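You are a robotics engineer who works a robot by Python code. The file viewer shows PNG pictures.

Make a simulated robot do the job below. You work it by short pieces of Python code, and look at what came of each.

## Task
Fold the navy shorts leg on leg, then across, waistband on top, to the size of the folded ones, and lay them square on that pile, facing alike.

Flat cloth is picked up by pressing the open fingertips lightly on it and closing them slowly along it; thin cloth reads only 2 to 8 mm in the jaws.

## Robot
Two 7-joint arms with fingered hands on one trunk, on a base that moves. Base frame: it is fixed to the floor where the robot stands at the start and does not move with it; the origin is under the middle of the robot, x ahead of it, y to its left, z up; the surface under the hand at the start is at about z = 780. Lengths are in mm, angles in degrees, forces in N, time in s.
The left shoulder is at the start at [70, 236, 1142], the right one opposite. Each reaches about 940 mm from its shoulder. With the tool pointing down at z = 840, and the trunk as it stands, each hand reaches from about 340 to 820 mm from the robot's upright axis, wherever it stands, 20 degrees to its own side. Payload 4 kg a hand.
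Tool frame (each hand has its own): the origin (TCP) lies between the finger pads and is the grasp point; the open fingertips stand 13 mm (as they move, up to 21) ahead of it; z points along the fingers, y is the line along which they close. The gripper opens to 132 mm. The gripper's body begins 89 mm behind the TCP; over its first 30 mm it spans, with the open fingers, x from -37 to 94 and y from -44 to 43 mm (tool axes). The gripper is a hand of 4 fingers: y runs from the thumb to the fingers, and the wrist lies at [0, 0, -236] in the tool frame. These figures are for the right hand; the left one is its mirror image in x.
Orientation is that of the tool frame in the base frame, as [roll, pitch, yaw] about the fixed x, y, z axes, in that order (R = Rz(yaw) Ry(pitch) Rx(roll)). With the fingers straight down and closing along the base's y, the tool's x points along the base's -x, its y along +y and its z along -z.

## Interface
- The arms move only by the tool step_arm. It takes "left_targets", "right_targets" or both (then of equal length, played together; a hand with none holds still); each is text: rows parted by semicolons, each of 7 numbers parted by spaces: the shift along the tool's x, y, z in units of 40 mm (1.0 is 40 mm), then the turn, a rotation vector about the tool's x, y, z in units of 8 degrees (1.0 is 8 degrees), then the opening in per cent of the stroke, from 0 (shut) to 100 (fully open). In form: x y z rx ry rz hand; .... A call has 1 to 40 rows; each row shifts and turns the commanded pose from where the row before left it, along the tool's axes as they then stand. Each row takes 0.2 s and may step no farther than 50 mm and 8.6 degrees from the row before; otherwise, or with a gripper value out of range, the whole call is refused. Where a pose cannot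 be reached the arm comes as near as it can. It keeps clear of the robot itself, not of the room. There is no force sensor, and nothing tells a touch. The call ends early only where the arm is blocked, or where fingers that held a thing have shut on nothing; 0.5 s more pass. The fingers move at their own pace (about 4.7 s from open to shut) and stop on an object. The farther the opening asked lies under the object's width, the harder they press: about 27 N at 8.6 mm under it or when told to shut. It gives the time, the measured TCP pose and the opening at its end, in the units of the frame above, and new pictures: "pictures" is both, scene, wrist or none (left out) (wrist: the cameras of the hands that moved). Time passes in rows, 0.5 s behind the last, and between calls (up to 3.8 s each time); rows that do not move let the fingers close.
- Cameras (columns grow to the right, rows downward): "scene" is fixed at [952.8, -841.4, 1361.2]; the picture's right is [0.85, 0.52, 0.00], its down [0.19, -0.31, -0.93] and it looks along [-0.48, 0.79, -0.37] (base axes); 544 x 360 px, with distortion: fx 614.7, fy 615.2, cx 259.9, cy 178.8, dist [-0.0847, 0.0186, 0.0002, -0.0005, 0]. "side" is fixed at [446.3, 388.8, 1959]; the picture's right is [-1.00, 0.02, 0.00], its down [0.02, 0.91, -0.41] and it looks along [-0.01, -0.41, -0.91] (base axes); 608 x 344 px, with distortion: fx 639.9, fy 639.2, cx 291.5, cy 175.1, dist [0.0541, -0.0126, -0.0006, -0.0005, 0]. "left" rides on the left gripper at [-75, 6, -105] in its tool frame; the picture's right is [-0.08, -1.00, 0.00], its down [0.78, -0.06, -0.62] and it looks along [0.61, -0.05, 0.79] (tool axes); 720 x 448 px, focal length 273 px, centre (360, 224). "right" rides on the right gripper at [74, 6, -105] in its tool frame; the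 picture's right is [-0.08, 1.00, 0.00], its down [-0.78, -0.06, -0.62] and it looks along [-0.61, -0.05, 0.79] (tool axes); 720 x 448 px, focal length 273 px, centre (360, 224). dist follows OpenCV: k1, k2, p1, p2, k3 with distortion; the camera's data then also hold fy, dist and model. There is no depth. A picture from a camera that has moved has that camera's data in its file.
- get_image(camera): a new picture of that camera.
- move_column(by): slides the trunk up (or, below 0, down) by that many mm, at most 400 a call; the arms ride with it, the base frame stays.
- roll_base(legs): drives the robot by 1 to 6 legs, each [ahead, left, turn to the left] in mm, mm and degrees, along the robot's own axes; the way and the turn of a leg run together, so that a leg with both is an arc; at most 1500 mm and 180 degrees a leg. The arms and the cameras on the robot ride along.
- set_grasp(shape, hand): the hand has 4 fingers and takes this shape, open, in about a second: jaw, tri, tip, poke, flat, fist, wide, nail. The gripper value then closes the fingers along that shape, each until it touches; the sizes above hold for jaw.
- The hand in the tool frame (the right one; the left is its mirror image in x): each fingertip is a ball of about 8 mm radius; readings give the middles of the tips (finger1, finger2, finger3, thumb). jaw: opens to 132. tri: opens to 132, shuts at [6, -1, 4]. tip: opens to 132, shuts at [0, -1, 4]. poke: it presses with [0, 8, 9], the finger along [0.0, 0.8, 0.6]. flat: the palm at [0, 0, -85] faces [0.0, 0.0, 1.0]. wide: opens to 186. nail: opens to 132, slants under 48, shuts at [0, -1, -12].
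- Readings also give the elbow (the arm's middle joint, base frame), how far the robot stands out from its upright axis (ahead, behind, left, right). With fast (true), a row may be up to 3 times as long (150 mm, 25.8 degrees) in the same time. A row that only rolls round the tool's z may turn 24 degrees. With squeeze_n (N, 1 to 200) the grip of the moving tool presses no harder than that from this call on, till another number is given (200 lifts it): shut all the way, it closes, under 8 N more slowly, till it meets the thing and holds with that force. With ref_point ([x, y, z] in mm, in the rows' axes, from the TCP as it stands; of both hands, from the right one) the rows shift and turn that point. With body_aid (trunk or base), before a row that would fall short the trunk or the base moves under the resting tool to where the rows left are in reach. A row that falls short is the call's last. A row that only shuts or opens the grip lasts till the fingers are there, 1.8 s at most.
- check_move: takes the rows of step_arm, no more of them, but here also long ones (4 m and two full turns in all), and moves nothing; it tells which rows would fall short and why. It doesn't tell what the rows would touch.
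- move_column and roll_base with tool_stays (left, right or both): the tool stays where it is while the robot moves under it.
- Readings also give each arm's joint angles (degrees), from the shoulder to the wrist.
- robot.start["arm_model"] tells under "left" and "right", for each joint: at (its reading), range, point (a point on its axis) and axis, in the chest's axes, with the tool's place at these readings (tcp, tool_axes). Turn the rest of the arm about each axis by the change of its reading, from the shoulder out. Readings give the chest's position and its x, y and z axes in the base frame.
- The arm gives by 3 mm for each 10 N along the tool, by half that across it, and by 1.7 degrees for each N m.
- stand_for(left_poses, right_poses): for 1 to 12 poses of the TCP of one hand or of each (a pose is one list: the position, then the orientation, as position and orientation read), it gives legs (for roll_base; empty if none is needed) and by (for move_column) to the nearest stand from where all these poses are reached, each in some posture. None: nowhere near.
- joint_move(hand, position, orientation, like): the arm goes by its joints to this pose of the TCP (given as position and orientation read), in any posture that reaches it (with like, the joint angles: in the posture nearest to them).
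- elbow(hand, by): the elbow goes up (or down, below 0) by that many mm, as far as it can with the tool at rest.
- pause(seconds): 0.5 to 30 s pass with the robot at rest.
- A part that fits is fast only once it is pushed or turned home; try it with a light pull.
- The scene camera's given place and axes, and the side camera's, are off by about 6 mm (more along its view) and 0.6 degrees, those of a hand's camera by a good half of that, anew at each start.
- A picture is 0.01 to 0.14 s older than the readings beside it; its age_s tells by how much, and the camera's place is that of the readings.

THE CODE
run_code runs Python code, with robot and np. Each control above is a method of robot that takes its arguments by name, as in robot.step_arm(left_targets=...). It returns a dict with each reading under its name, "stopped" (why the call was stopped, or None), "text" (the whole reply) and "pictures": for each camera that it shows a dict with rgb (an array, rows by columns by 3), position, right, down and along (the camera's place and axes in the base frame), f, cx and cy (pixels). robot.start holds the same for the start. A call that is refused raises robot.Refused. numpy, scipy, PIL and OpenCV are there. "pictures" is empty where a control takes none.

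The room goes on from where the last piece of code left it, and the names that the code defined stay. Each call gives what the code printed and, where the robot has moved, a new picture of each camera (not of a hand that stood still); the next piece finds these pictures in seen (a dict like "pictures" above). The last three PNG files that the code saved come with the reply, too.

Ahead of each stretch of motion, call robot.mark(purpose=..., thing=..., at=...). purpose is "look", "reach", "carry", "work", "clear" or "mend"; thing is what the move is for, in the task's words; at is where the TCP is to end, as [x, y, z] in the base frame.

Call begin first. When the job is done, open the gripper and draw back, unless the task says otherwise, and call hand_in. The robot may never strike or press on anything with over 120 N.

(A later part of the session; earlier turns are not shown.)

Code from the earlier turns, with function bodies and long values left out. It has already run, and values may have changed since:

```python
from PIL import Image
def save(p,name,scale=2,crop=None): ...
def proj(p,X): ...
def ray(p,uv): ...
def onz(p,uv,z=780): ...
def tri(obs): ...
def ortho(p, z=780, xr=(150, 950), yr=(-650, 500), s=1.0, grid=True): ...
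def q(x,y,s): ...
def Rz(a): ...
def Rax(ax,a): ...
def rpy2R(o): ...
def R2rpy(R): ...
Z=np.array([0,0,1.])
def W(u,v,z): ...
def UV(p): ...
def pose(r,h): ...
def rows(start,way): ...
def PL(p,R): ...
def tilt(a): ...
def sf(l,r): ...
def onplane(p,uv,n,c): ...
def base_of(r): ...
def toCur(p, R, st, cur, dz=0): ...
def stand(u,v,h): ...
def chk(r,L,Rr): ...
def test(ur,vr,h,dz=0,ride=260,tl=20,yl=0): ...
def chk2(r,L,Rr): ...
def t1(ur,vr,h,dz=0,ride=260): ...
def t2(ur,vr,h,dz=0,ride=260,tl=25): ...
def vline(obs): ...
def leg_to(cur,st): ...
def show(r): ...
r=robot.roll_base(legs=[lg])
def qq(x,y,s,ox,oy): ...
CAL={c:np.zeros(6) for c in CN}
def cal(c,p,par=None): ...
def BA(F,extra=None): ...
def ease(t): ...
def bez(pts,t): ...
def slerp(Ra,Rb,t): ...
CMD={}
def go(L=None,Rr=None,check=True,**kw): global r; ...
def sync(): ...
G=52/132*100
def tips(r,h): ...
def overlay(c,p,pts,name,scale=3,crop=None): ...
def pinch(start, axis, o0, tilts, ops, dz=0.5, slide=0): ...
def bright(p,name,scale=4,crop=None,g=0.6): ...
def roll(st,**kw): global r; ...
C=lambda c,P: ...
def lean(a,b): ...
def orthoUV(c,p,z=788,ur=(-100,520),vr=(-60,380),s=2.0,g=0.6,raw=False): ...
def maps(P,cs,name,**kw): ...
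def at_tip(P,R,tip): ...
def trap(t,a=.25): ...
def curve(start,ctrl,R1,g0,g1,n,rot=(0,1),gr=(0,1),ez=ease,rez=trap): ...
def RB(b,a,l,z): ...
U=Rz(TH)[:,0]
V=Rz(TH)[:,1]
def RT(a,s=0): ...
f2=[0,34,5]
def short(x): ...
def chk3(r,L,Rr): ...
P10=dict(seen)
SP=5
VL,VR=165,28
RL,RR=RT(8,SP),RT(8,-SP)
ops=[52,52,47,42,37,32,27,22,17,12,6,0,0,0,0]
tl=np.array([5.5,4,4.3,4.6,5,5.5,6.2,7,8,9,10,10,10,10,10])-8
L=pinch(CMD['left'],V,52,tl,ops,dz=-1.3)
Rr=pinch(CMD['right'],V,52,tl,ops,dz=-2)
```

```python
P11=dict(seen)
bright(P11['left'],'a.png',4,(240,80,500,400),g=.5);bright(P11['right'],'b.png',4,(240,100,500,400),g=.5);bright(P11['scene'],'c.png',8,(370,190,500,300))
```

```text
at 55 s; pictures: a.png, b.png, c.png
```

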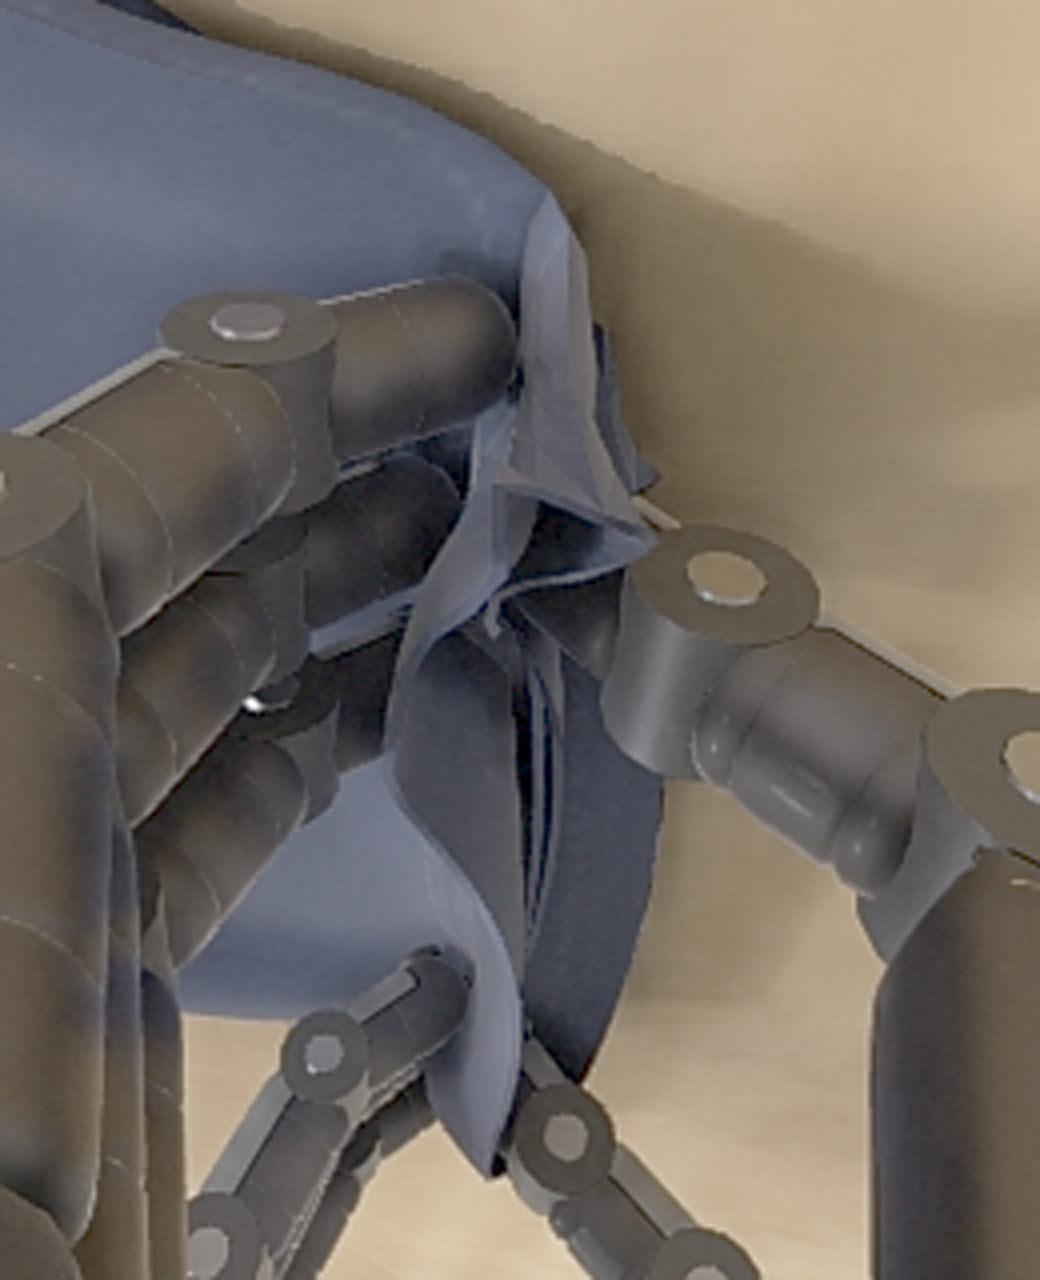

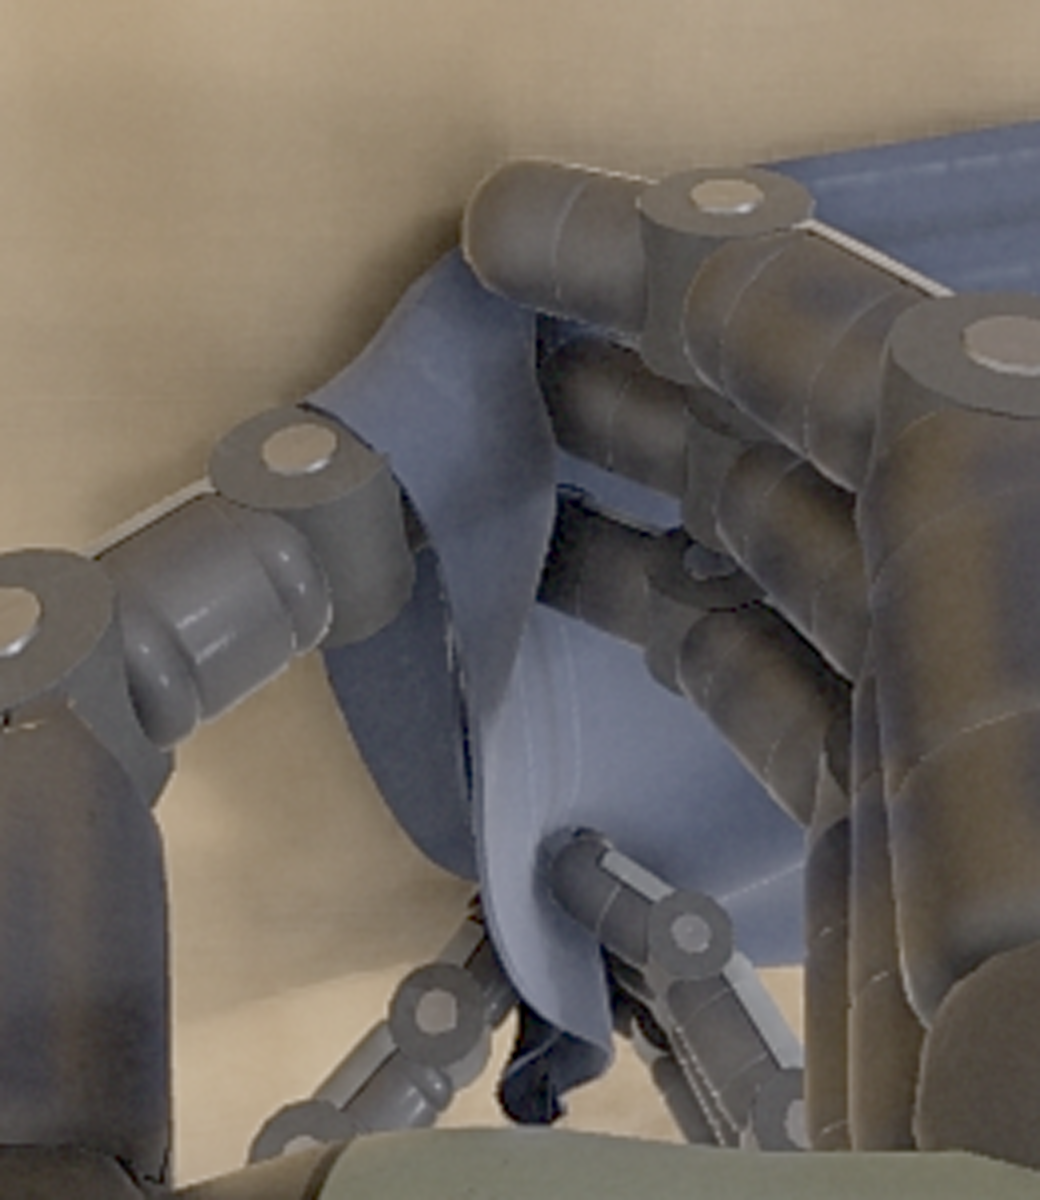

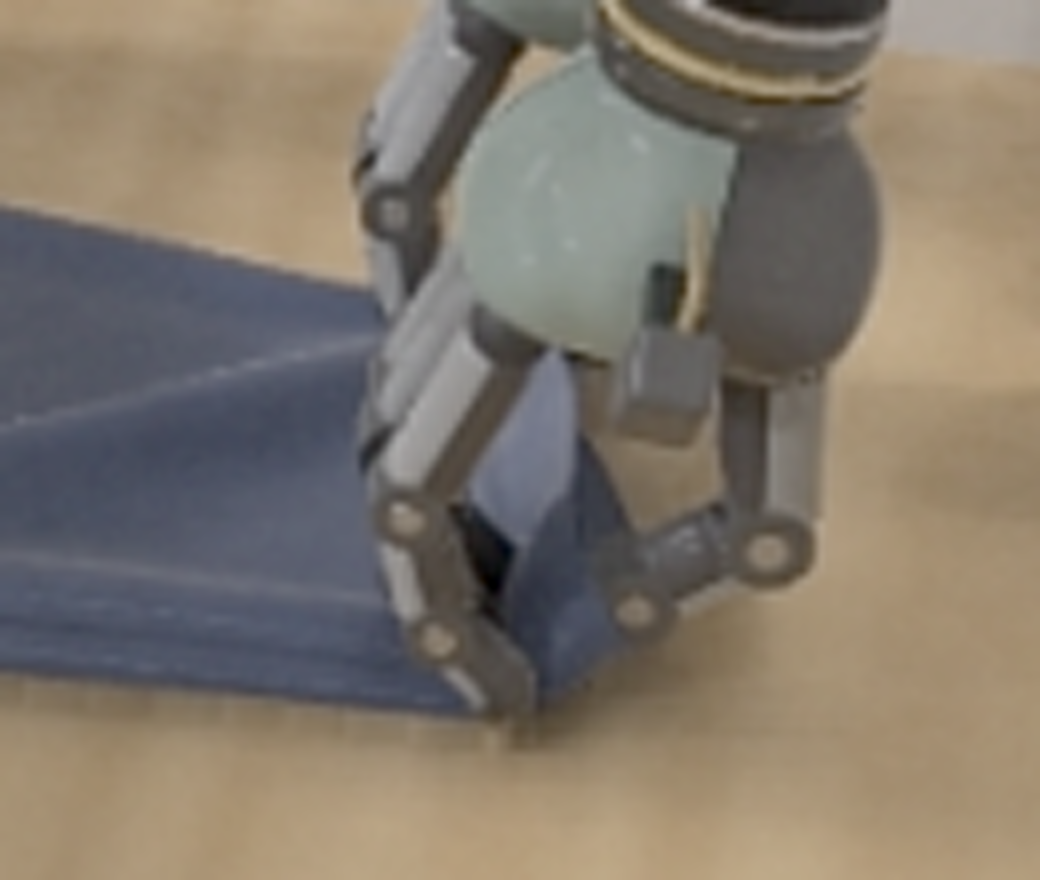

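```python
L=curve(CMD['left'],[W(415,VL,845),W(300,VL+1,935),W(205,VL+2,1016)],RT(-8,SP),0,0,16)
Rr=curve(CMD['right'],[W(415,VR,845),W(300,VR,935),W(205,VR,1016)],RT(-8,-SP),0,0,16)
robot.mark(purpose='work',thing='navy shorts, fold waistband across onto the legs',at=[*map(float,W(-22,95,815).round())])
go(L,Rr)
```

```text
t 59.0 stopped None base [108.8, 16.3, 18.4] [-185.8   73.4] chest z 1142.4
left [450.7, 227.3, 1016.7] [ 205.1  166.3 1016.7] [-171.9, -5.0, -71.6] open 3.4 
   tips [[-23.0, 3.8, 1.7], [-0.5, 12.6, 6.3], [22.9, 5.1, 2.2], [0.6, -5.9, 1.1]] 
   q [135.2, 33.8, -101.0, 132.9, -70.5, 28.0, 12.9]
right [493.7, 96.2, 1015.9] [ 204.7   28.4 1015.9] [-172.1, 5.0, -71.6] open 1.9 
   tips [[22.2, 3.4, 1.5], [-0.2, 13.9, 5.7], [-23.3, 7.0, 4.0], [-0.1, -3.5, 1.6]] 
   q [134.6, 26.1, -100.2, 129.2, -68.0, 27.8, 17.8]
left err [ 0.3 -0.6  0.7] [ 0.  -0.1  0.1]
right err [-0.4  0.3 -0.1] [-0.   0.1  0.1]
at 59 s; pictures: scene, right, left, side
```

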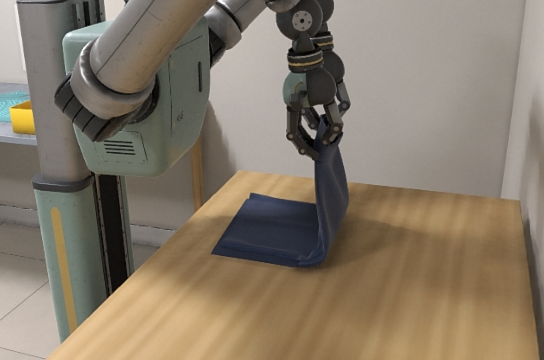

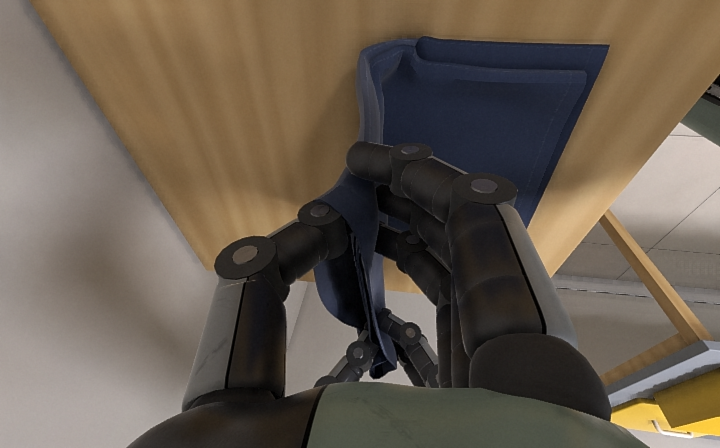

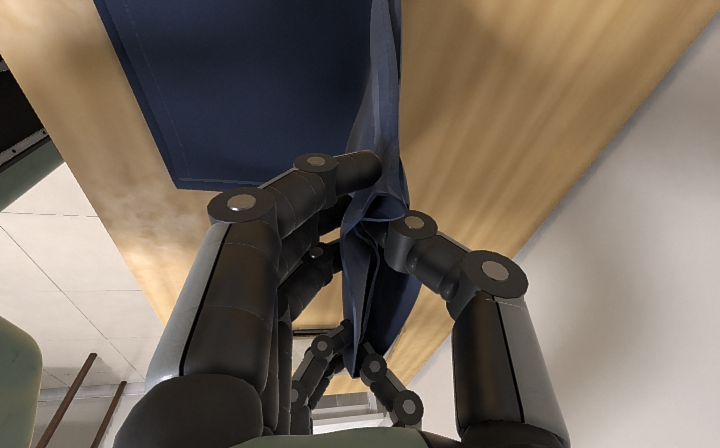

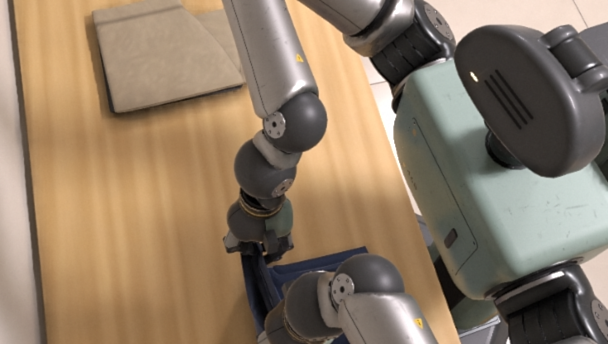

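```python
P12=dict(seen)
im=orthoUV('side',P12['side'],z=808,ur=(20,480),vr=(-700,-330),s=2.4,g=1);Image.fromarray(im).save('a.png')
bright(P12['scene'],'b.png',5,(190,100,400,290))
cur=base_of(r)
for ur in(-400,-430,-460):
  s=stand(ur,75,0)
  for a in(-30,-45):
    Lq=[(W(205,VL+2,1016),RT(-8,SP)),(W(90,VL,920),RT(a*.6,SP)),(W(-25,VL,815),RT(a,SP)),(W(-90,VL,825),RT(a,SP)),(W(-60,VL,900),RT(0,SP))]
    Rq=[(W(205,VR,1016),RT(-8,-SP)),(W(90,VR,920),RT(a*.6,-SP)),(W(-25,VR,815),RT(a,-SP)),(W(-90,VR,825),RT(a,-SP)),(W(-60,VR,900),RT(0,-SP))]
    print(ur,a,chk3(r,[(*toCur(p,R,s,cur),0) for p,R in Lq],[(*toCur(p,R,s,cur),0) for p,R in Rq]))
```

```text
-400 -30 L:row 3, 4, 5 (row 3: joint 4, 5 at its end (1 is at the shoulder) R:row 4, 5 (row 4: joint 4, 5 at its end (1 is at the shoulder)
-400 -45 L:row 3, 4, 5 (row 3: joint 4, 5 at its end (1 is at the shoulder) R:row 3, 4, 5 (row 3: the arm would meet the robot's body
-430 -30 L:row 4, 5 (row 4: joint 4, 5 at its end (1 is at the shoulder) R:row 4, 5 (row 4: joint 4, 5 at its end (1 is at the shoulder)
-430 -45 L:row 3, 4, 5 (row 3: the arm would meet the other arm R:row 4, 5 (row 4: the arm would meet the robot's body
-460 -30 L:row 4, 5 (row 4: joint 4, 5 at its end (1 is at the shoulder)
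-460 -45 L:row 3, 4, 5 (row 3: the arm would meet the other arm R:row 4, 5 (row 4: the arm would meet the robot's body
at 60 s; pictures: scene, side, a.png, b.png
```

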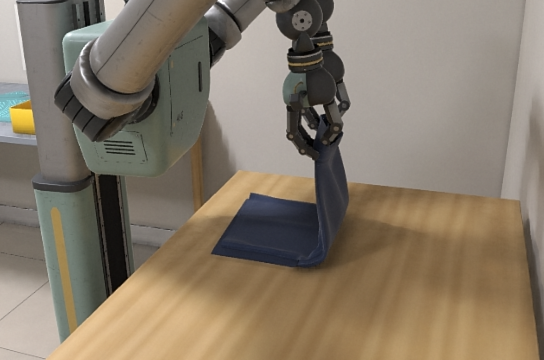

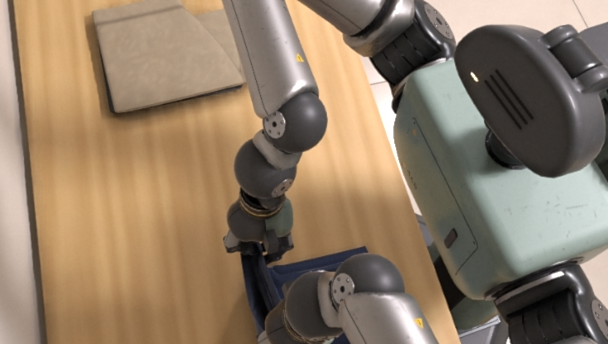

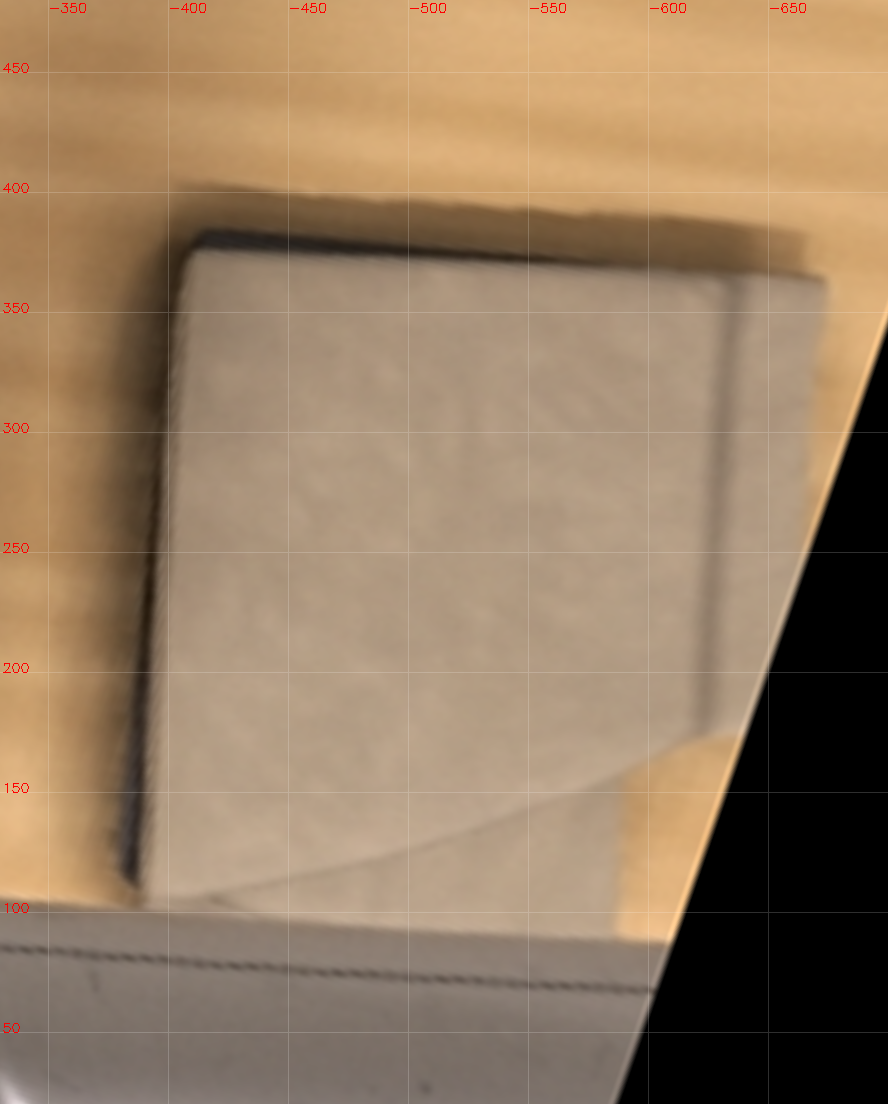

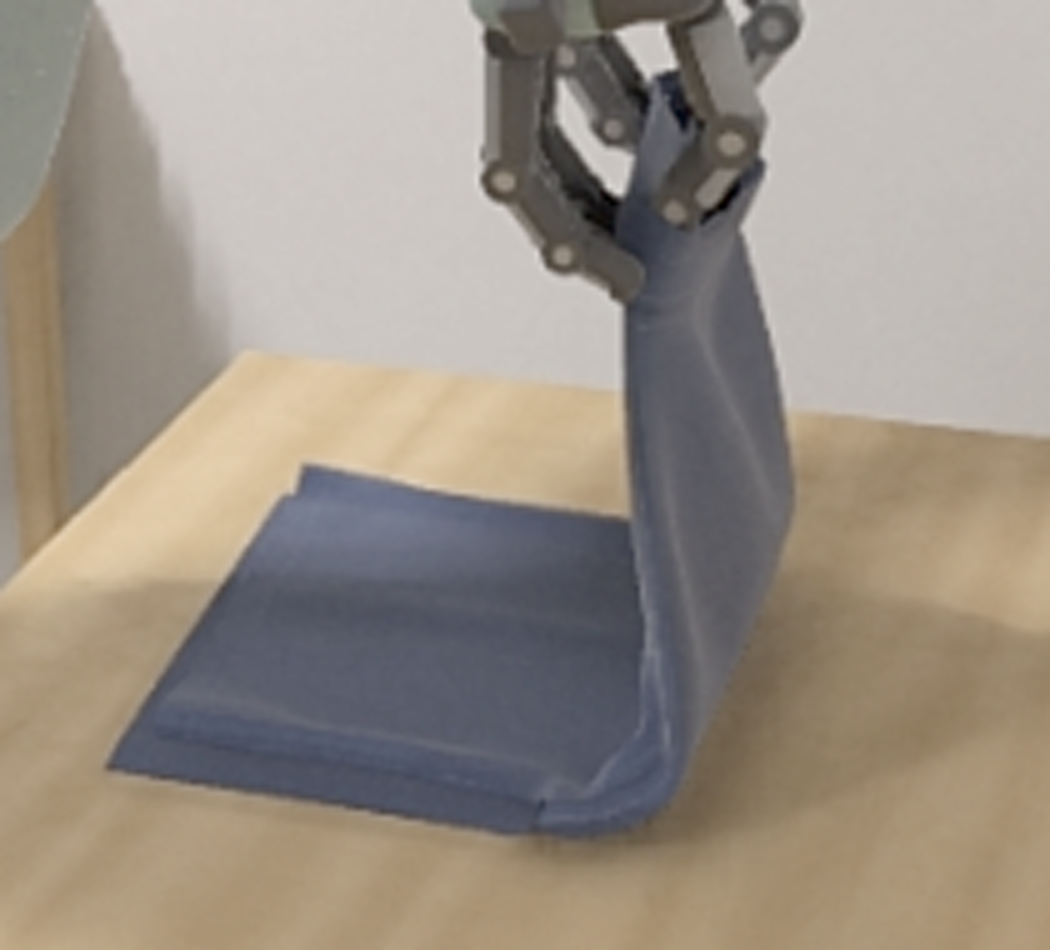

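```python
s=stand(-452,85,0);cur=base_of(r)
Lq=[(W(205,VL+2,1016),RT(-8,SP)),(W(90,VL,920),RT(-15,SP)),(W(-12,VL,812),RT(-25,SP)),(W(-105,VL,805),RT(3,SP)),(W(-60,VL,900),RT(0,SP))]
Rq=[(W(205,VR,1016),RT(-8,-SP)),(W(90,VR,920),RT(-15,-SP)),(W(-12,VR,812),RT(-25,-SP)),(W(-105,VR,805),RT(3,-SP)),(W(-60,VR,900),RT(0,-SP))]
c_=chk3(r,[(*toCur(p,R,s,cur),0) for p,R in Lq],[(*toCur(p,R,s,cur),0) for p,R in Rq]);print(c_)
if c_=='OK':
    keep=dict(CMD);roll(s,tool_stays='both')
    L=curve(CMD['left'],[W(85,VL,925),W(-10,VL-3,814)],RT(-25,SP),0,0,18)
    Rr=curve(CMD['right'],[W(85,VR-1,925),W(-10,VR-3,814)],RT(-25,-SP),0,0,18)
    go(L,Rr)
```

```text
OK
leg [-266.2, 11.9, -0.1]
t 66.3 stopped None base [-146.5, -55.9, 18.0] [-450.9   85. ] chest z 1142.2
left [454.7, 226.3, 1015.4] [ 208.5  164.1 1015.4] [-172.0, -5.2, -72.0] open 3.0 
   tips [[-23.0, 3.8, 1.7], [-0.5, 12.6, 6.3], [22.9, 5.1, 2.2], [0.6, -5.9, 1.1]] 
   q [124.6, 10.7, -121.1, 70.0, -69.5, 35.7, -29.9]
right [496.6, 95.2, 1015.3] [ 207.2   26.5 1015.3] [-172.3, 5.1, -71.9] open 1.1 
   tips [[23.1, 2.7, 2.7], [-0.2, 13.9, 5.7], [-23.2, 5.5, 4.5], [0.2, -4.9, 0.7]] 
   q [124.9, 7.2, -122.3, 68.3, -68.1, 37.7, -27.5]
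t 70.3 stopped None base [-146.4, -55.9, 18.0] [-450.8   84.9] chest z 1142.4
left [247.3, 155.6, 813.4] [-10.6 162.1 813.4] [-155.1, -5.0, -71.9] open 2.3 
   tips [[-23.3, 1.8, 1.7], [-0.5, 12.6, 6.3], [22.0, 3.6, 4.1], [0.6, -5.9, 1.1]] 
   q [111.1, 19.9, -120.9, 134.6, -63.8, -26.5, 21.0]
right [290.2, 25.8, 813.6] [-10.6  25.4 813.6] [-155.1, 5.1, -71.6] open 1.1 
   tips [[23.1, 2.7, 2.7], [0.2, 13.4, 5.2], [-23.2, 5.5, 4.5], [0.2, -4.9, 0.7]] 
   q [112.6, 15.6, -121.7, 133.1, -62.0, -25.2, 23.2]
left err [-0.6 -0.1 -0.6] [-0.   0.1 -0.2]
right err [-0.7  0.2 -0.4] [0.1 0.1 0.1]
at 70 s; pictures: scene, right, left, side
```

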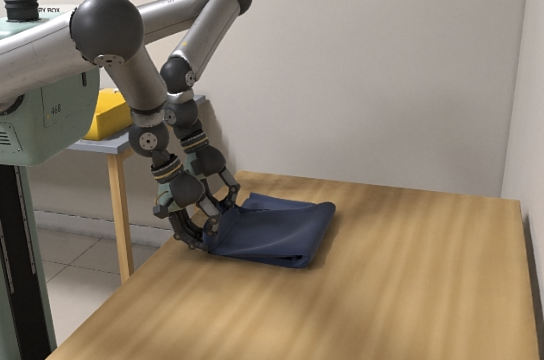

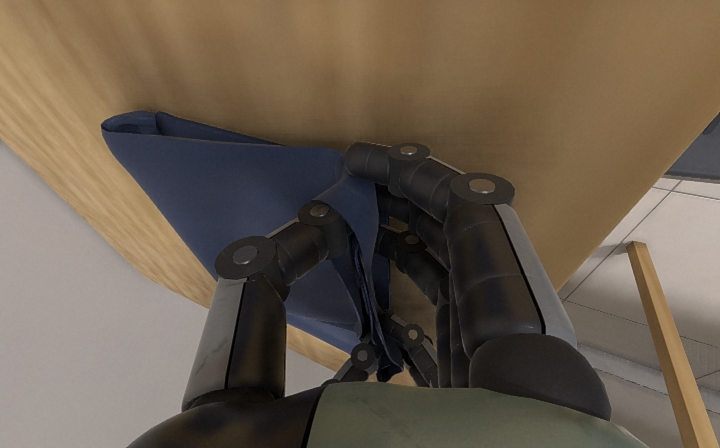

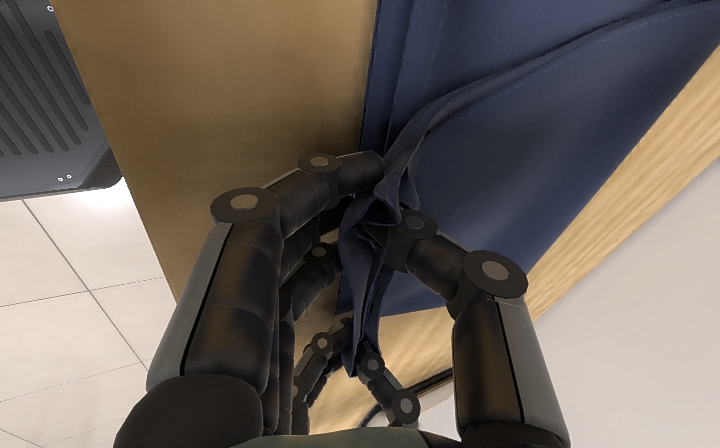

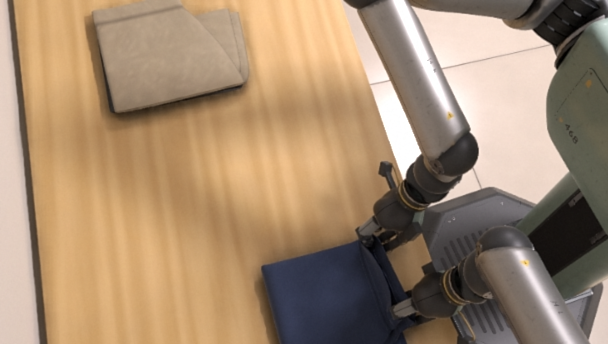

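```python
P13=dict(seen)
Image.fromarray(np.hstack([orthoUV('side',P13['side'],z=800,s=2,ur=(-130,280)),orthoUV('scene',P13['scene'],z=800,s=2,ur=(-130,280))])[:,:1600]).save('a.png')
bright(P13['scene'],'b.png',6,(150,170,360,290));bright(P13['right'],'c.png',3.5,(80,90,440,390))
```

```text
at 70 s; pictures: a.png, b.png, c.png
```

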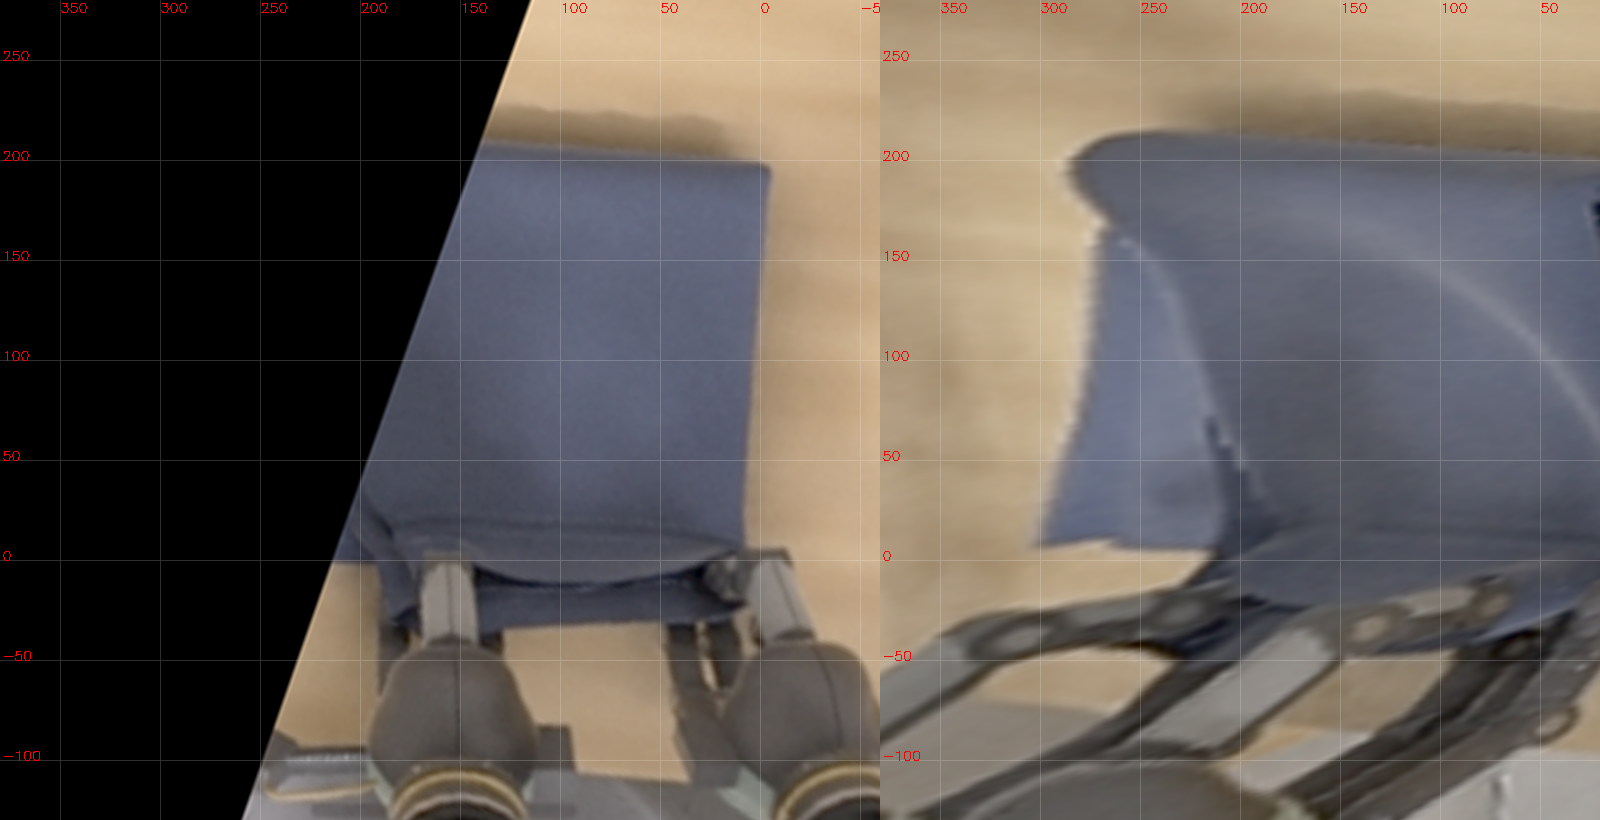

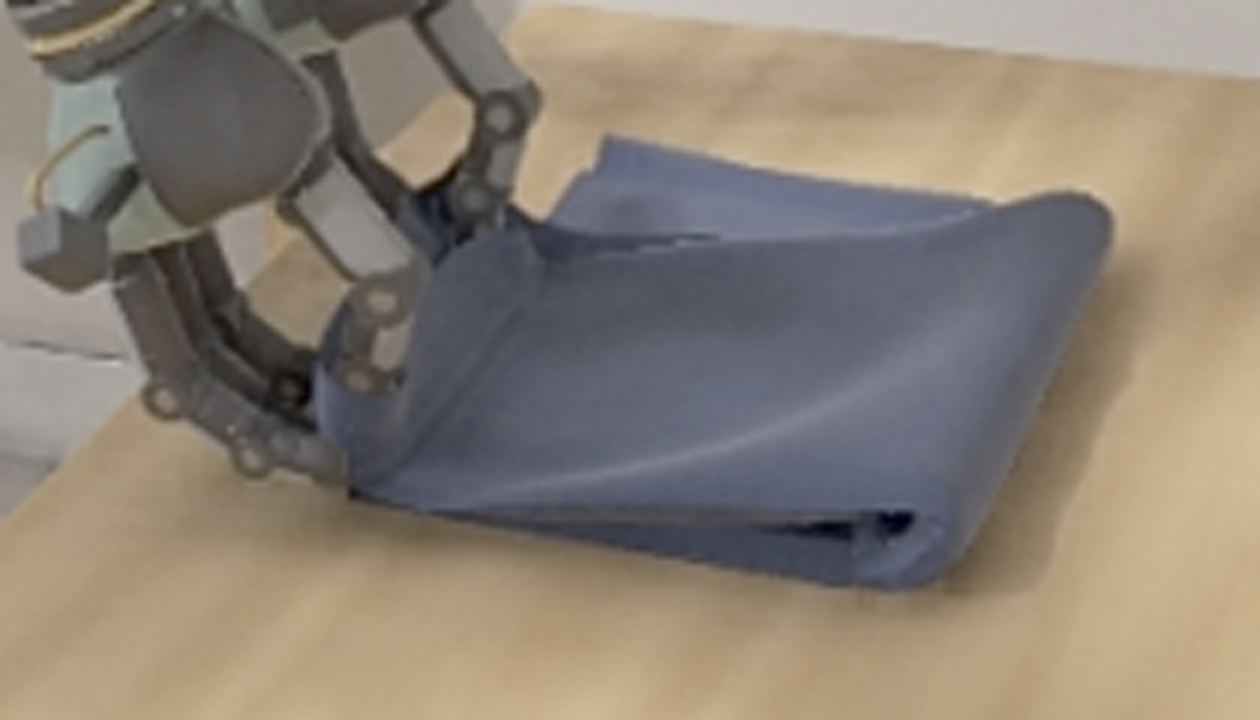

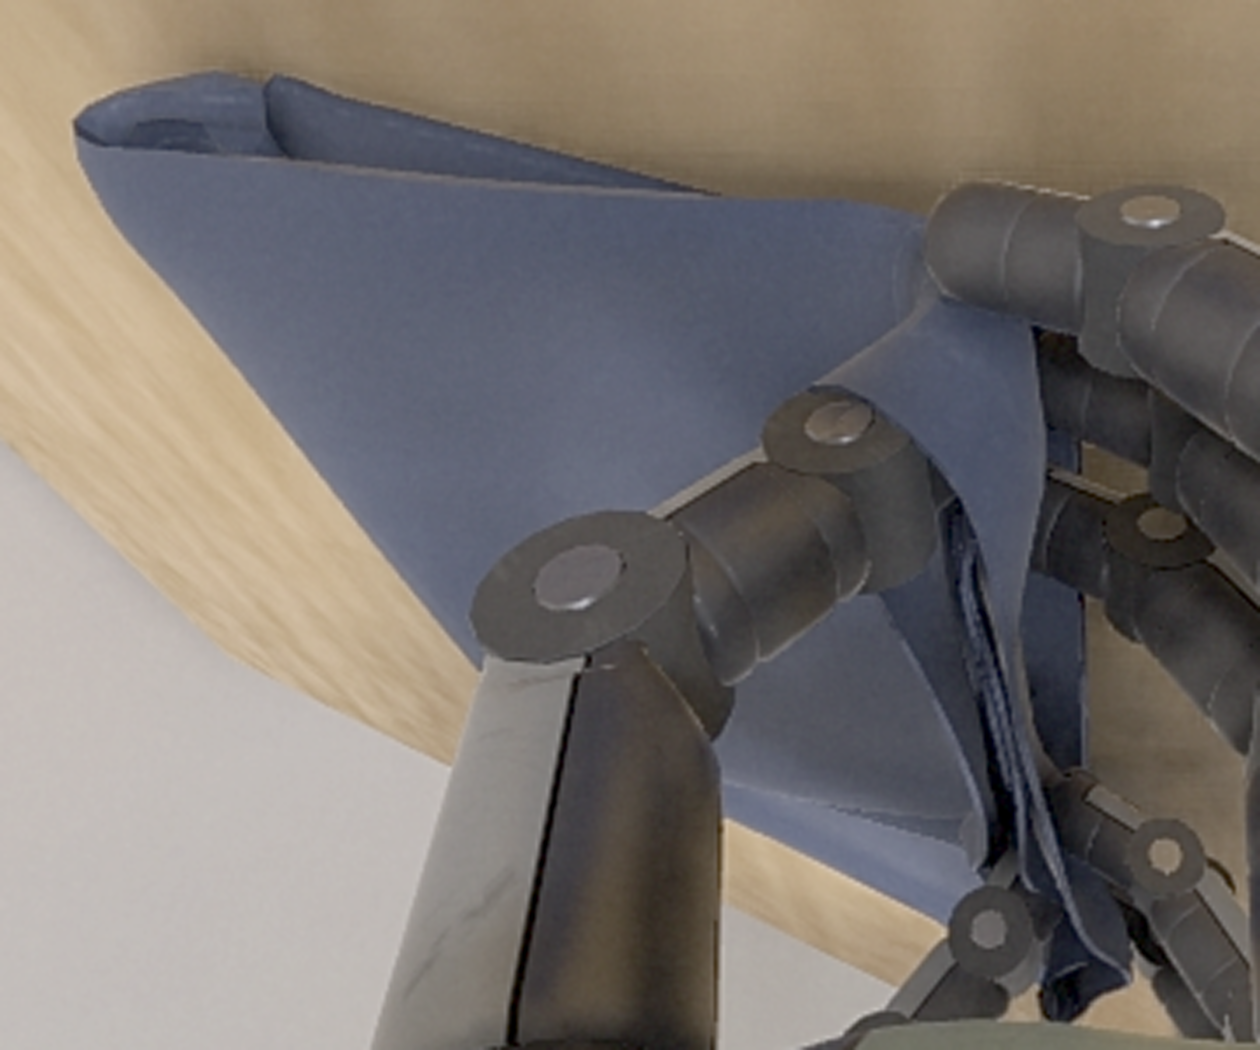

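```python
L=curve(CMD['left'],[W(-29,159,812)],RT(-25,SP),0,0,4)
Rr=curve(CMD['right'],[W(-17,21,812)],RT(-25,-SP),0,0,4)
def release(start,R1,dth,o1,n,o0=5):
    p,R=start;T0=p+R@np.array([0,-6,1.]);out=[]
    for i in range(1,n+1):
        t=i/n;o=o0+(o1-o0)*t;R2=slerp(R,R1,min(1,t*1.15));w=min(1,t*2.5)
        out.append((T0+dth*t-R2@((1-w)*np.array([0,-6,1.])+w*np.array([0,-9.5-o/2,3.])),R2,o/1.32))
    return out
L+=release(L[-1][:2],RT(0,SP),-10*U-8*Z,44,8);Rr+=release(Rr[-1][:2],RT(0,-SP),-10*U-8*Z,44,8)
print([UV(a[0]) for a in L[3:]])
robot.mark(purpose='clear',thing='navy shorts, let go of the waistband',at=[*map(float,Rr[-1][0].round())])
go(L,Rr)
for h in('left','right'): print([UV(t) for t in tips(r,h)])
```

```text
[array([-29., 159., 812.]), array([-33., 159., 811.]), array([-38.5, 159. , 809.9]), array([-45.5, 159. , 808.9]), array([-50.1, 159. , 808.6]), array([-53.8, 159.1, 808.6]), array([-57.4, 159.3, 809. ]), array([-61. , 159.4, 809.6]), array([-64.6, 159.4, 808.6])]
t 74.1 stopped None base [-146.4, -55.9, 18.0] [-450.8   84.9] chest z 1142.2
left [196.5, 136.2, 808.4] [-64.9 159.7 808.4] [-179.9, -5.0, -71.8] open 44.1 
   tips [[-23.1, 29.9, 4.2], [-0.2, 30.0, 4.8], [23.4, 29.3, 4.6], [-0.3, -30.9, 4.8]] 
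   q [110.0, 25.4, -117.0, 128.1, -60.0, 2.4, 9.4]
right [252.3, 8.4, 807.8] [-52.   20.8 807.8] [180.0, 5.0, -71.7] open 46.0 
   tips [[23.2, 30.2, 4.8], [0.4, 29.9, 5.1], [-22.6, 30.6, 5.2], [0.3, -32.9, 3.2]] 
   q [110.6, 23.1, -118.0, 124.9, -58.6, 3.9, 8.5]
left err [-0.3  0.2 -0.2] [ 0.  -0.1 -0.1]
right err [ 0.5  0.4 -0.8] [-0.  0. -0.]
[array([-94.7, 182.4, 802.2]), array([-94.9, 159.5, 803.5]), array([-94.2, 136. , 805.8]), array([-34. , 159.5, 803.6])]
[array([-82.2,  -1.9, 801. ]), array([-81.9,  20.8, 802.7]), array([-82.6,  43.8, 804.6]), array([-19.1,  20.8, 804.6])]
at 74 s; pictures: scene, right, left, side
```

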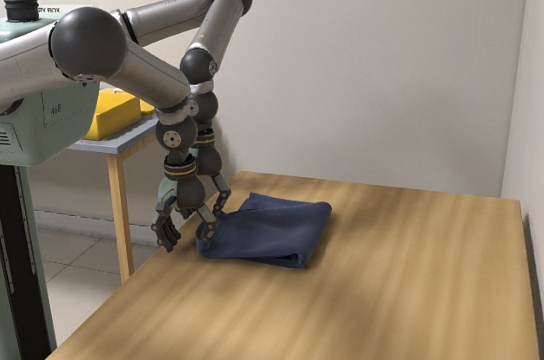

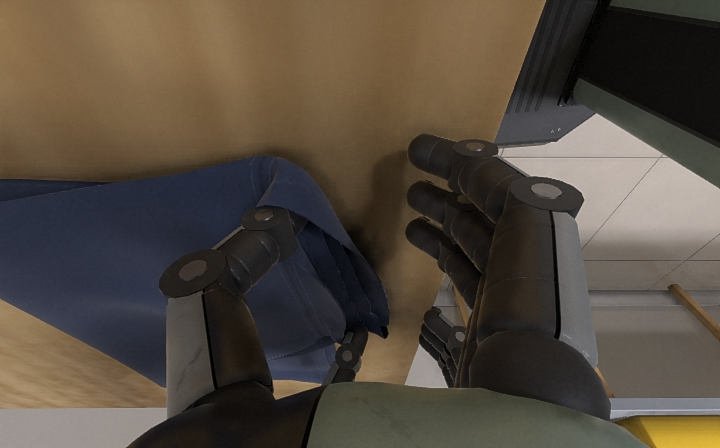

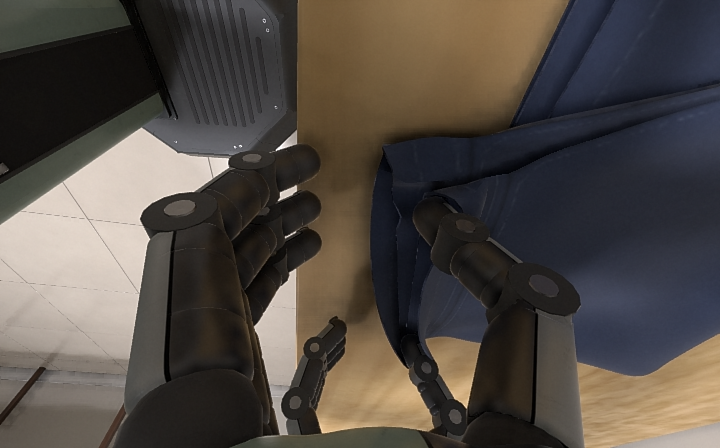

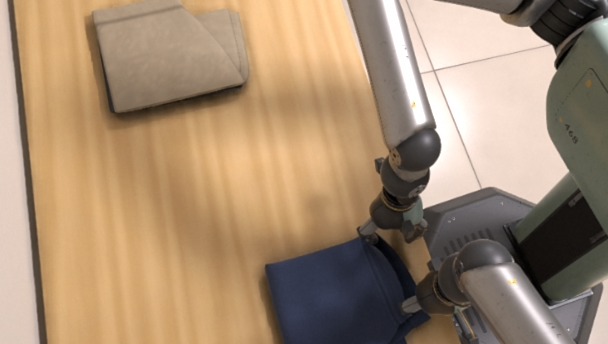

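```python
P14=dict(seen)
bright(P14['scene'],'a.png',8,(150,175,300,280));bright(P14['right'],'b.png',4.5,(170,130,440,390),g=.5);bright(P14['left'],'c.png',3.5,(330,70,720,400),g=.5)
```

```text
at 74 s; pictures: a.png, b.png, c.png
```

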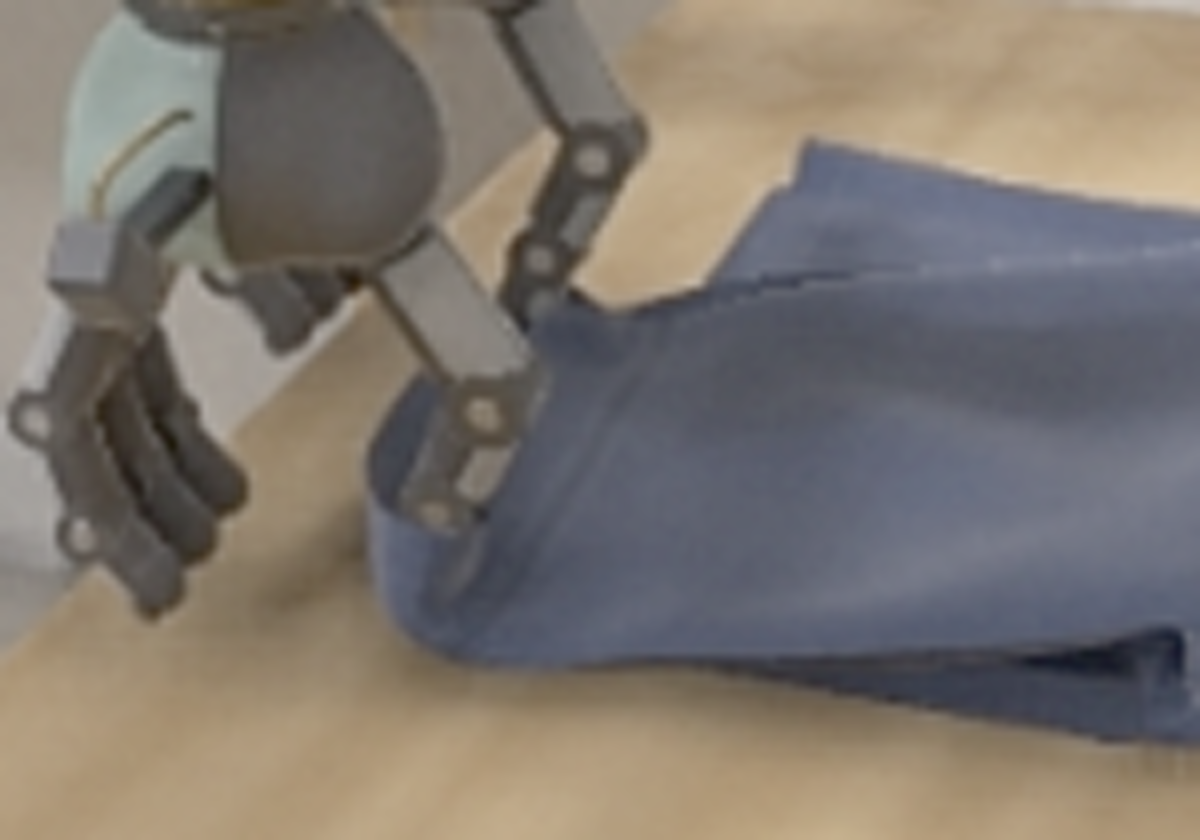

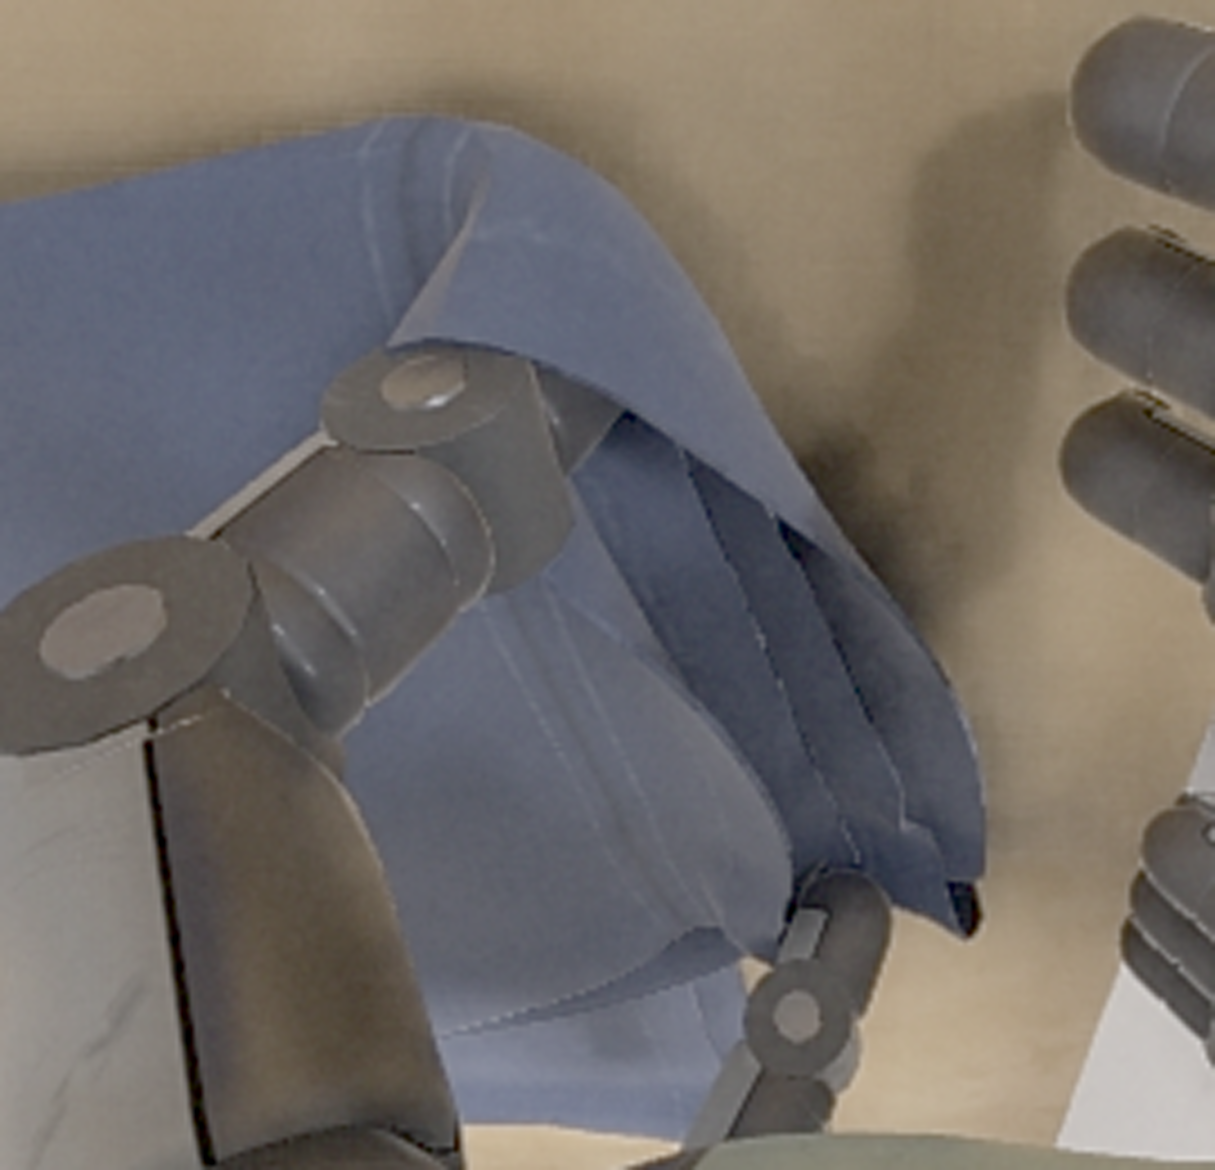

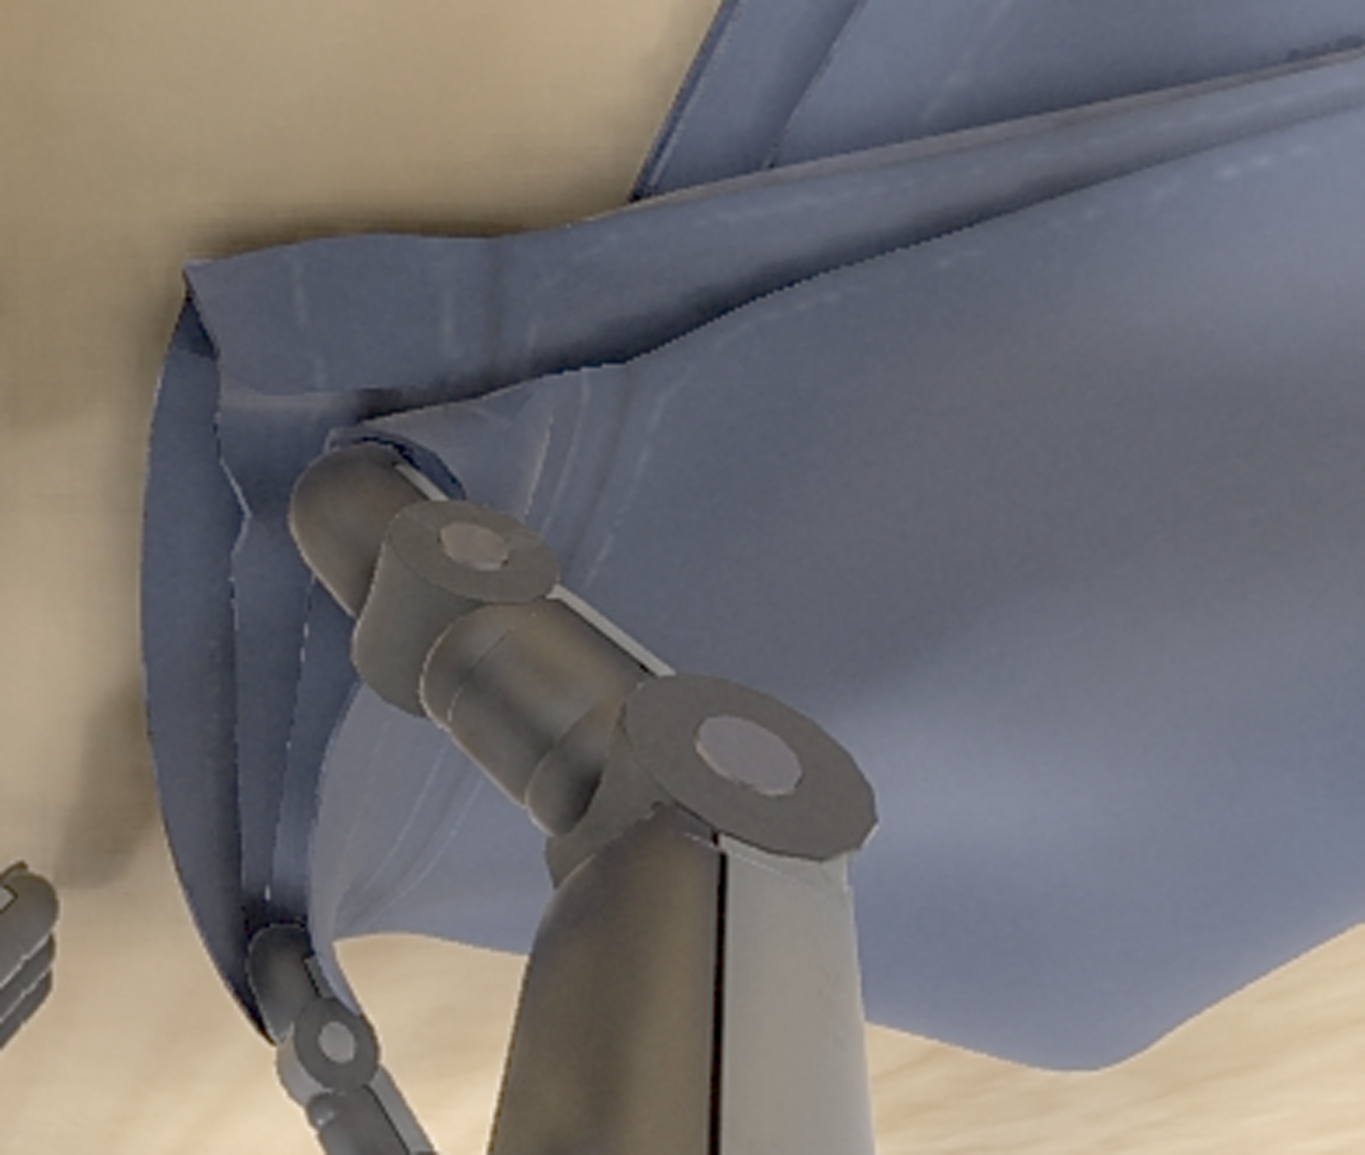

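```python
g=44/1.32
L=curve(CMD['left'],[W(-100,170,808),W(-112,176,815),W(-104,180,850),W(-85,185,900)],RT(3,SP),g,G,14)
Rr=curve(CMD['right'],[W(-85,36,810),W(-115,38,815),W(-104,36,850),W(-85,30,900)],RT(3,-SP),g,G,14)
print([UV(a[0]) for a in Rr])
robot.mark(purpose='clear',thing='navy shorts, draw the thumbs out of the waistband',at=[*map(float,Rr[-1][0].round())])
go(L,Rr)
```

```text
[array([-54.5,  21.5, 808.7]), array([-59.7,  23.8, 809. ]), array([-67.5,  26.8, 809.7]), array([-76.7,  29.9, 811.3]), array([-85.9,  32.6, 814.4]), array([-93.7,  34.5, 819.6]), array([-99. ,  35.4, 827.4]), array([-101.1,   35.5,  837.9]), array([-100.3,   34.9,  850.5]), array([-97.3,  33.8, 864.3]), array([-93.1,  32.5, 877.7]), array([-89. ,  31.3, 889.2]), array([-86.1,  30.3, 897.1]), array([-85.,  30., 900.])]
t 77.5 stopped None base [-146.4, -55.9, 18.0] [-450.8   84.9] chest z 1141.7
left [169.2, 154.3, 900.3] [-85.1 185.4 900.3] [177.0, -4.8, -71.6] open 50.9 
   tips [[-23.2, 32.6, 4.8], [-0.4, 33.7, 4.9], [23.1, 33.4, 5.3], [0.2, -35.0, 3.4]] 
   q [122.0, 33.0, -110.8, 134.0, -64.2, 19.2, 11.0]
right [218.6, 6.6, 899.7] [-84.6  29.7 899.7] [177.2, 4.8, -71.5] open 50.9 
   tips [[23.2, 32.9, 4.9], [-0.3, 33.2, 5.2], [-22.5, 33.1, 5.1], [0.1, -34.5, 2.6]] 
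   q [121.2, 24.9, -109.4, 130.3, -61.9, 19.3, 15.4]
left err [-0.3  0.4  0.3] [0.2 0.1 0.1]
right err [ 0.5 -0.2 -0.3] [-0.1 -0.3  0.2]
at 78 s; pictures: scene, right, left, side
```

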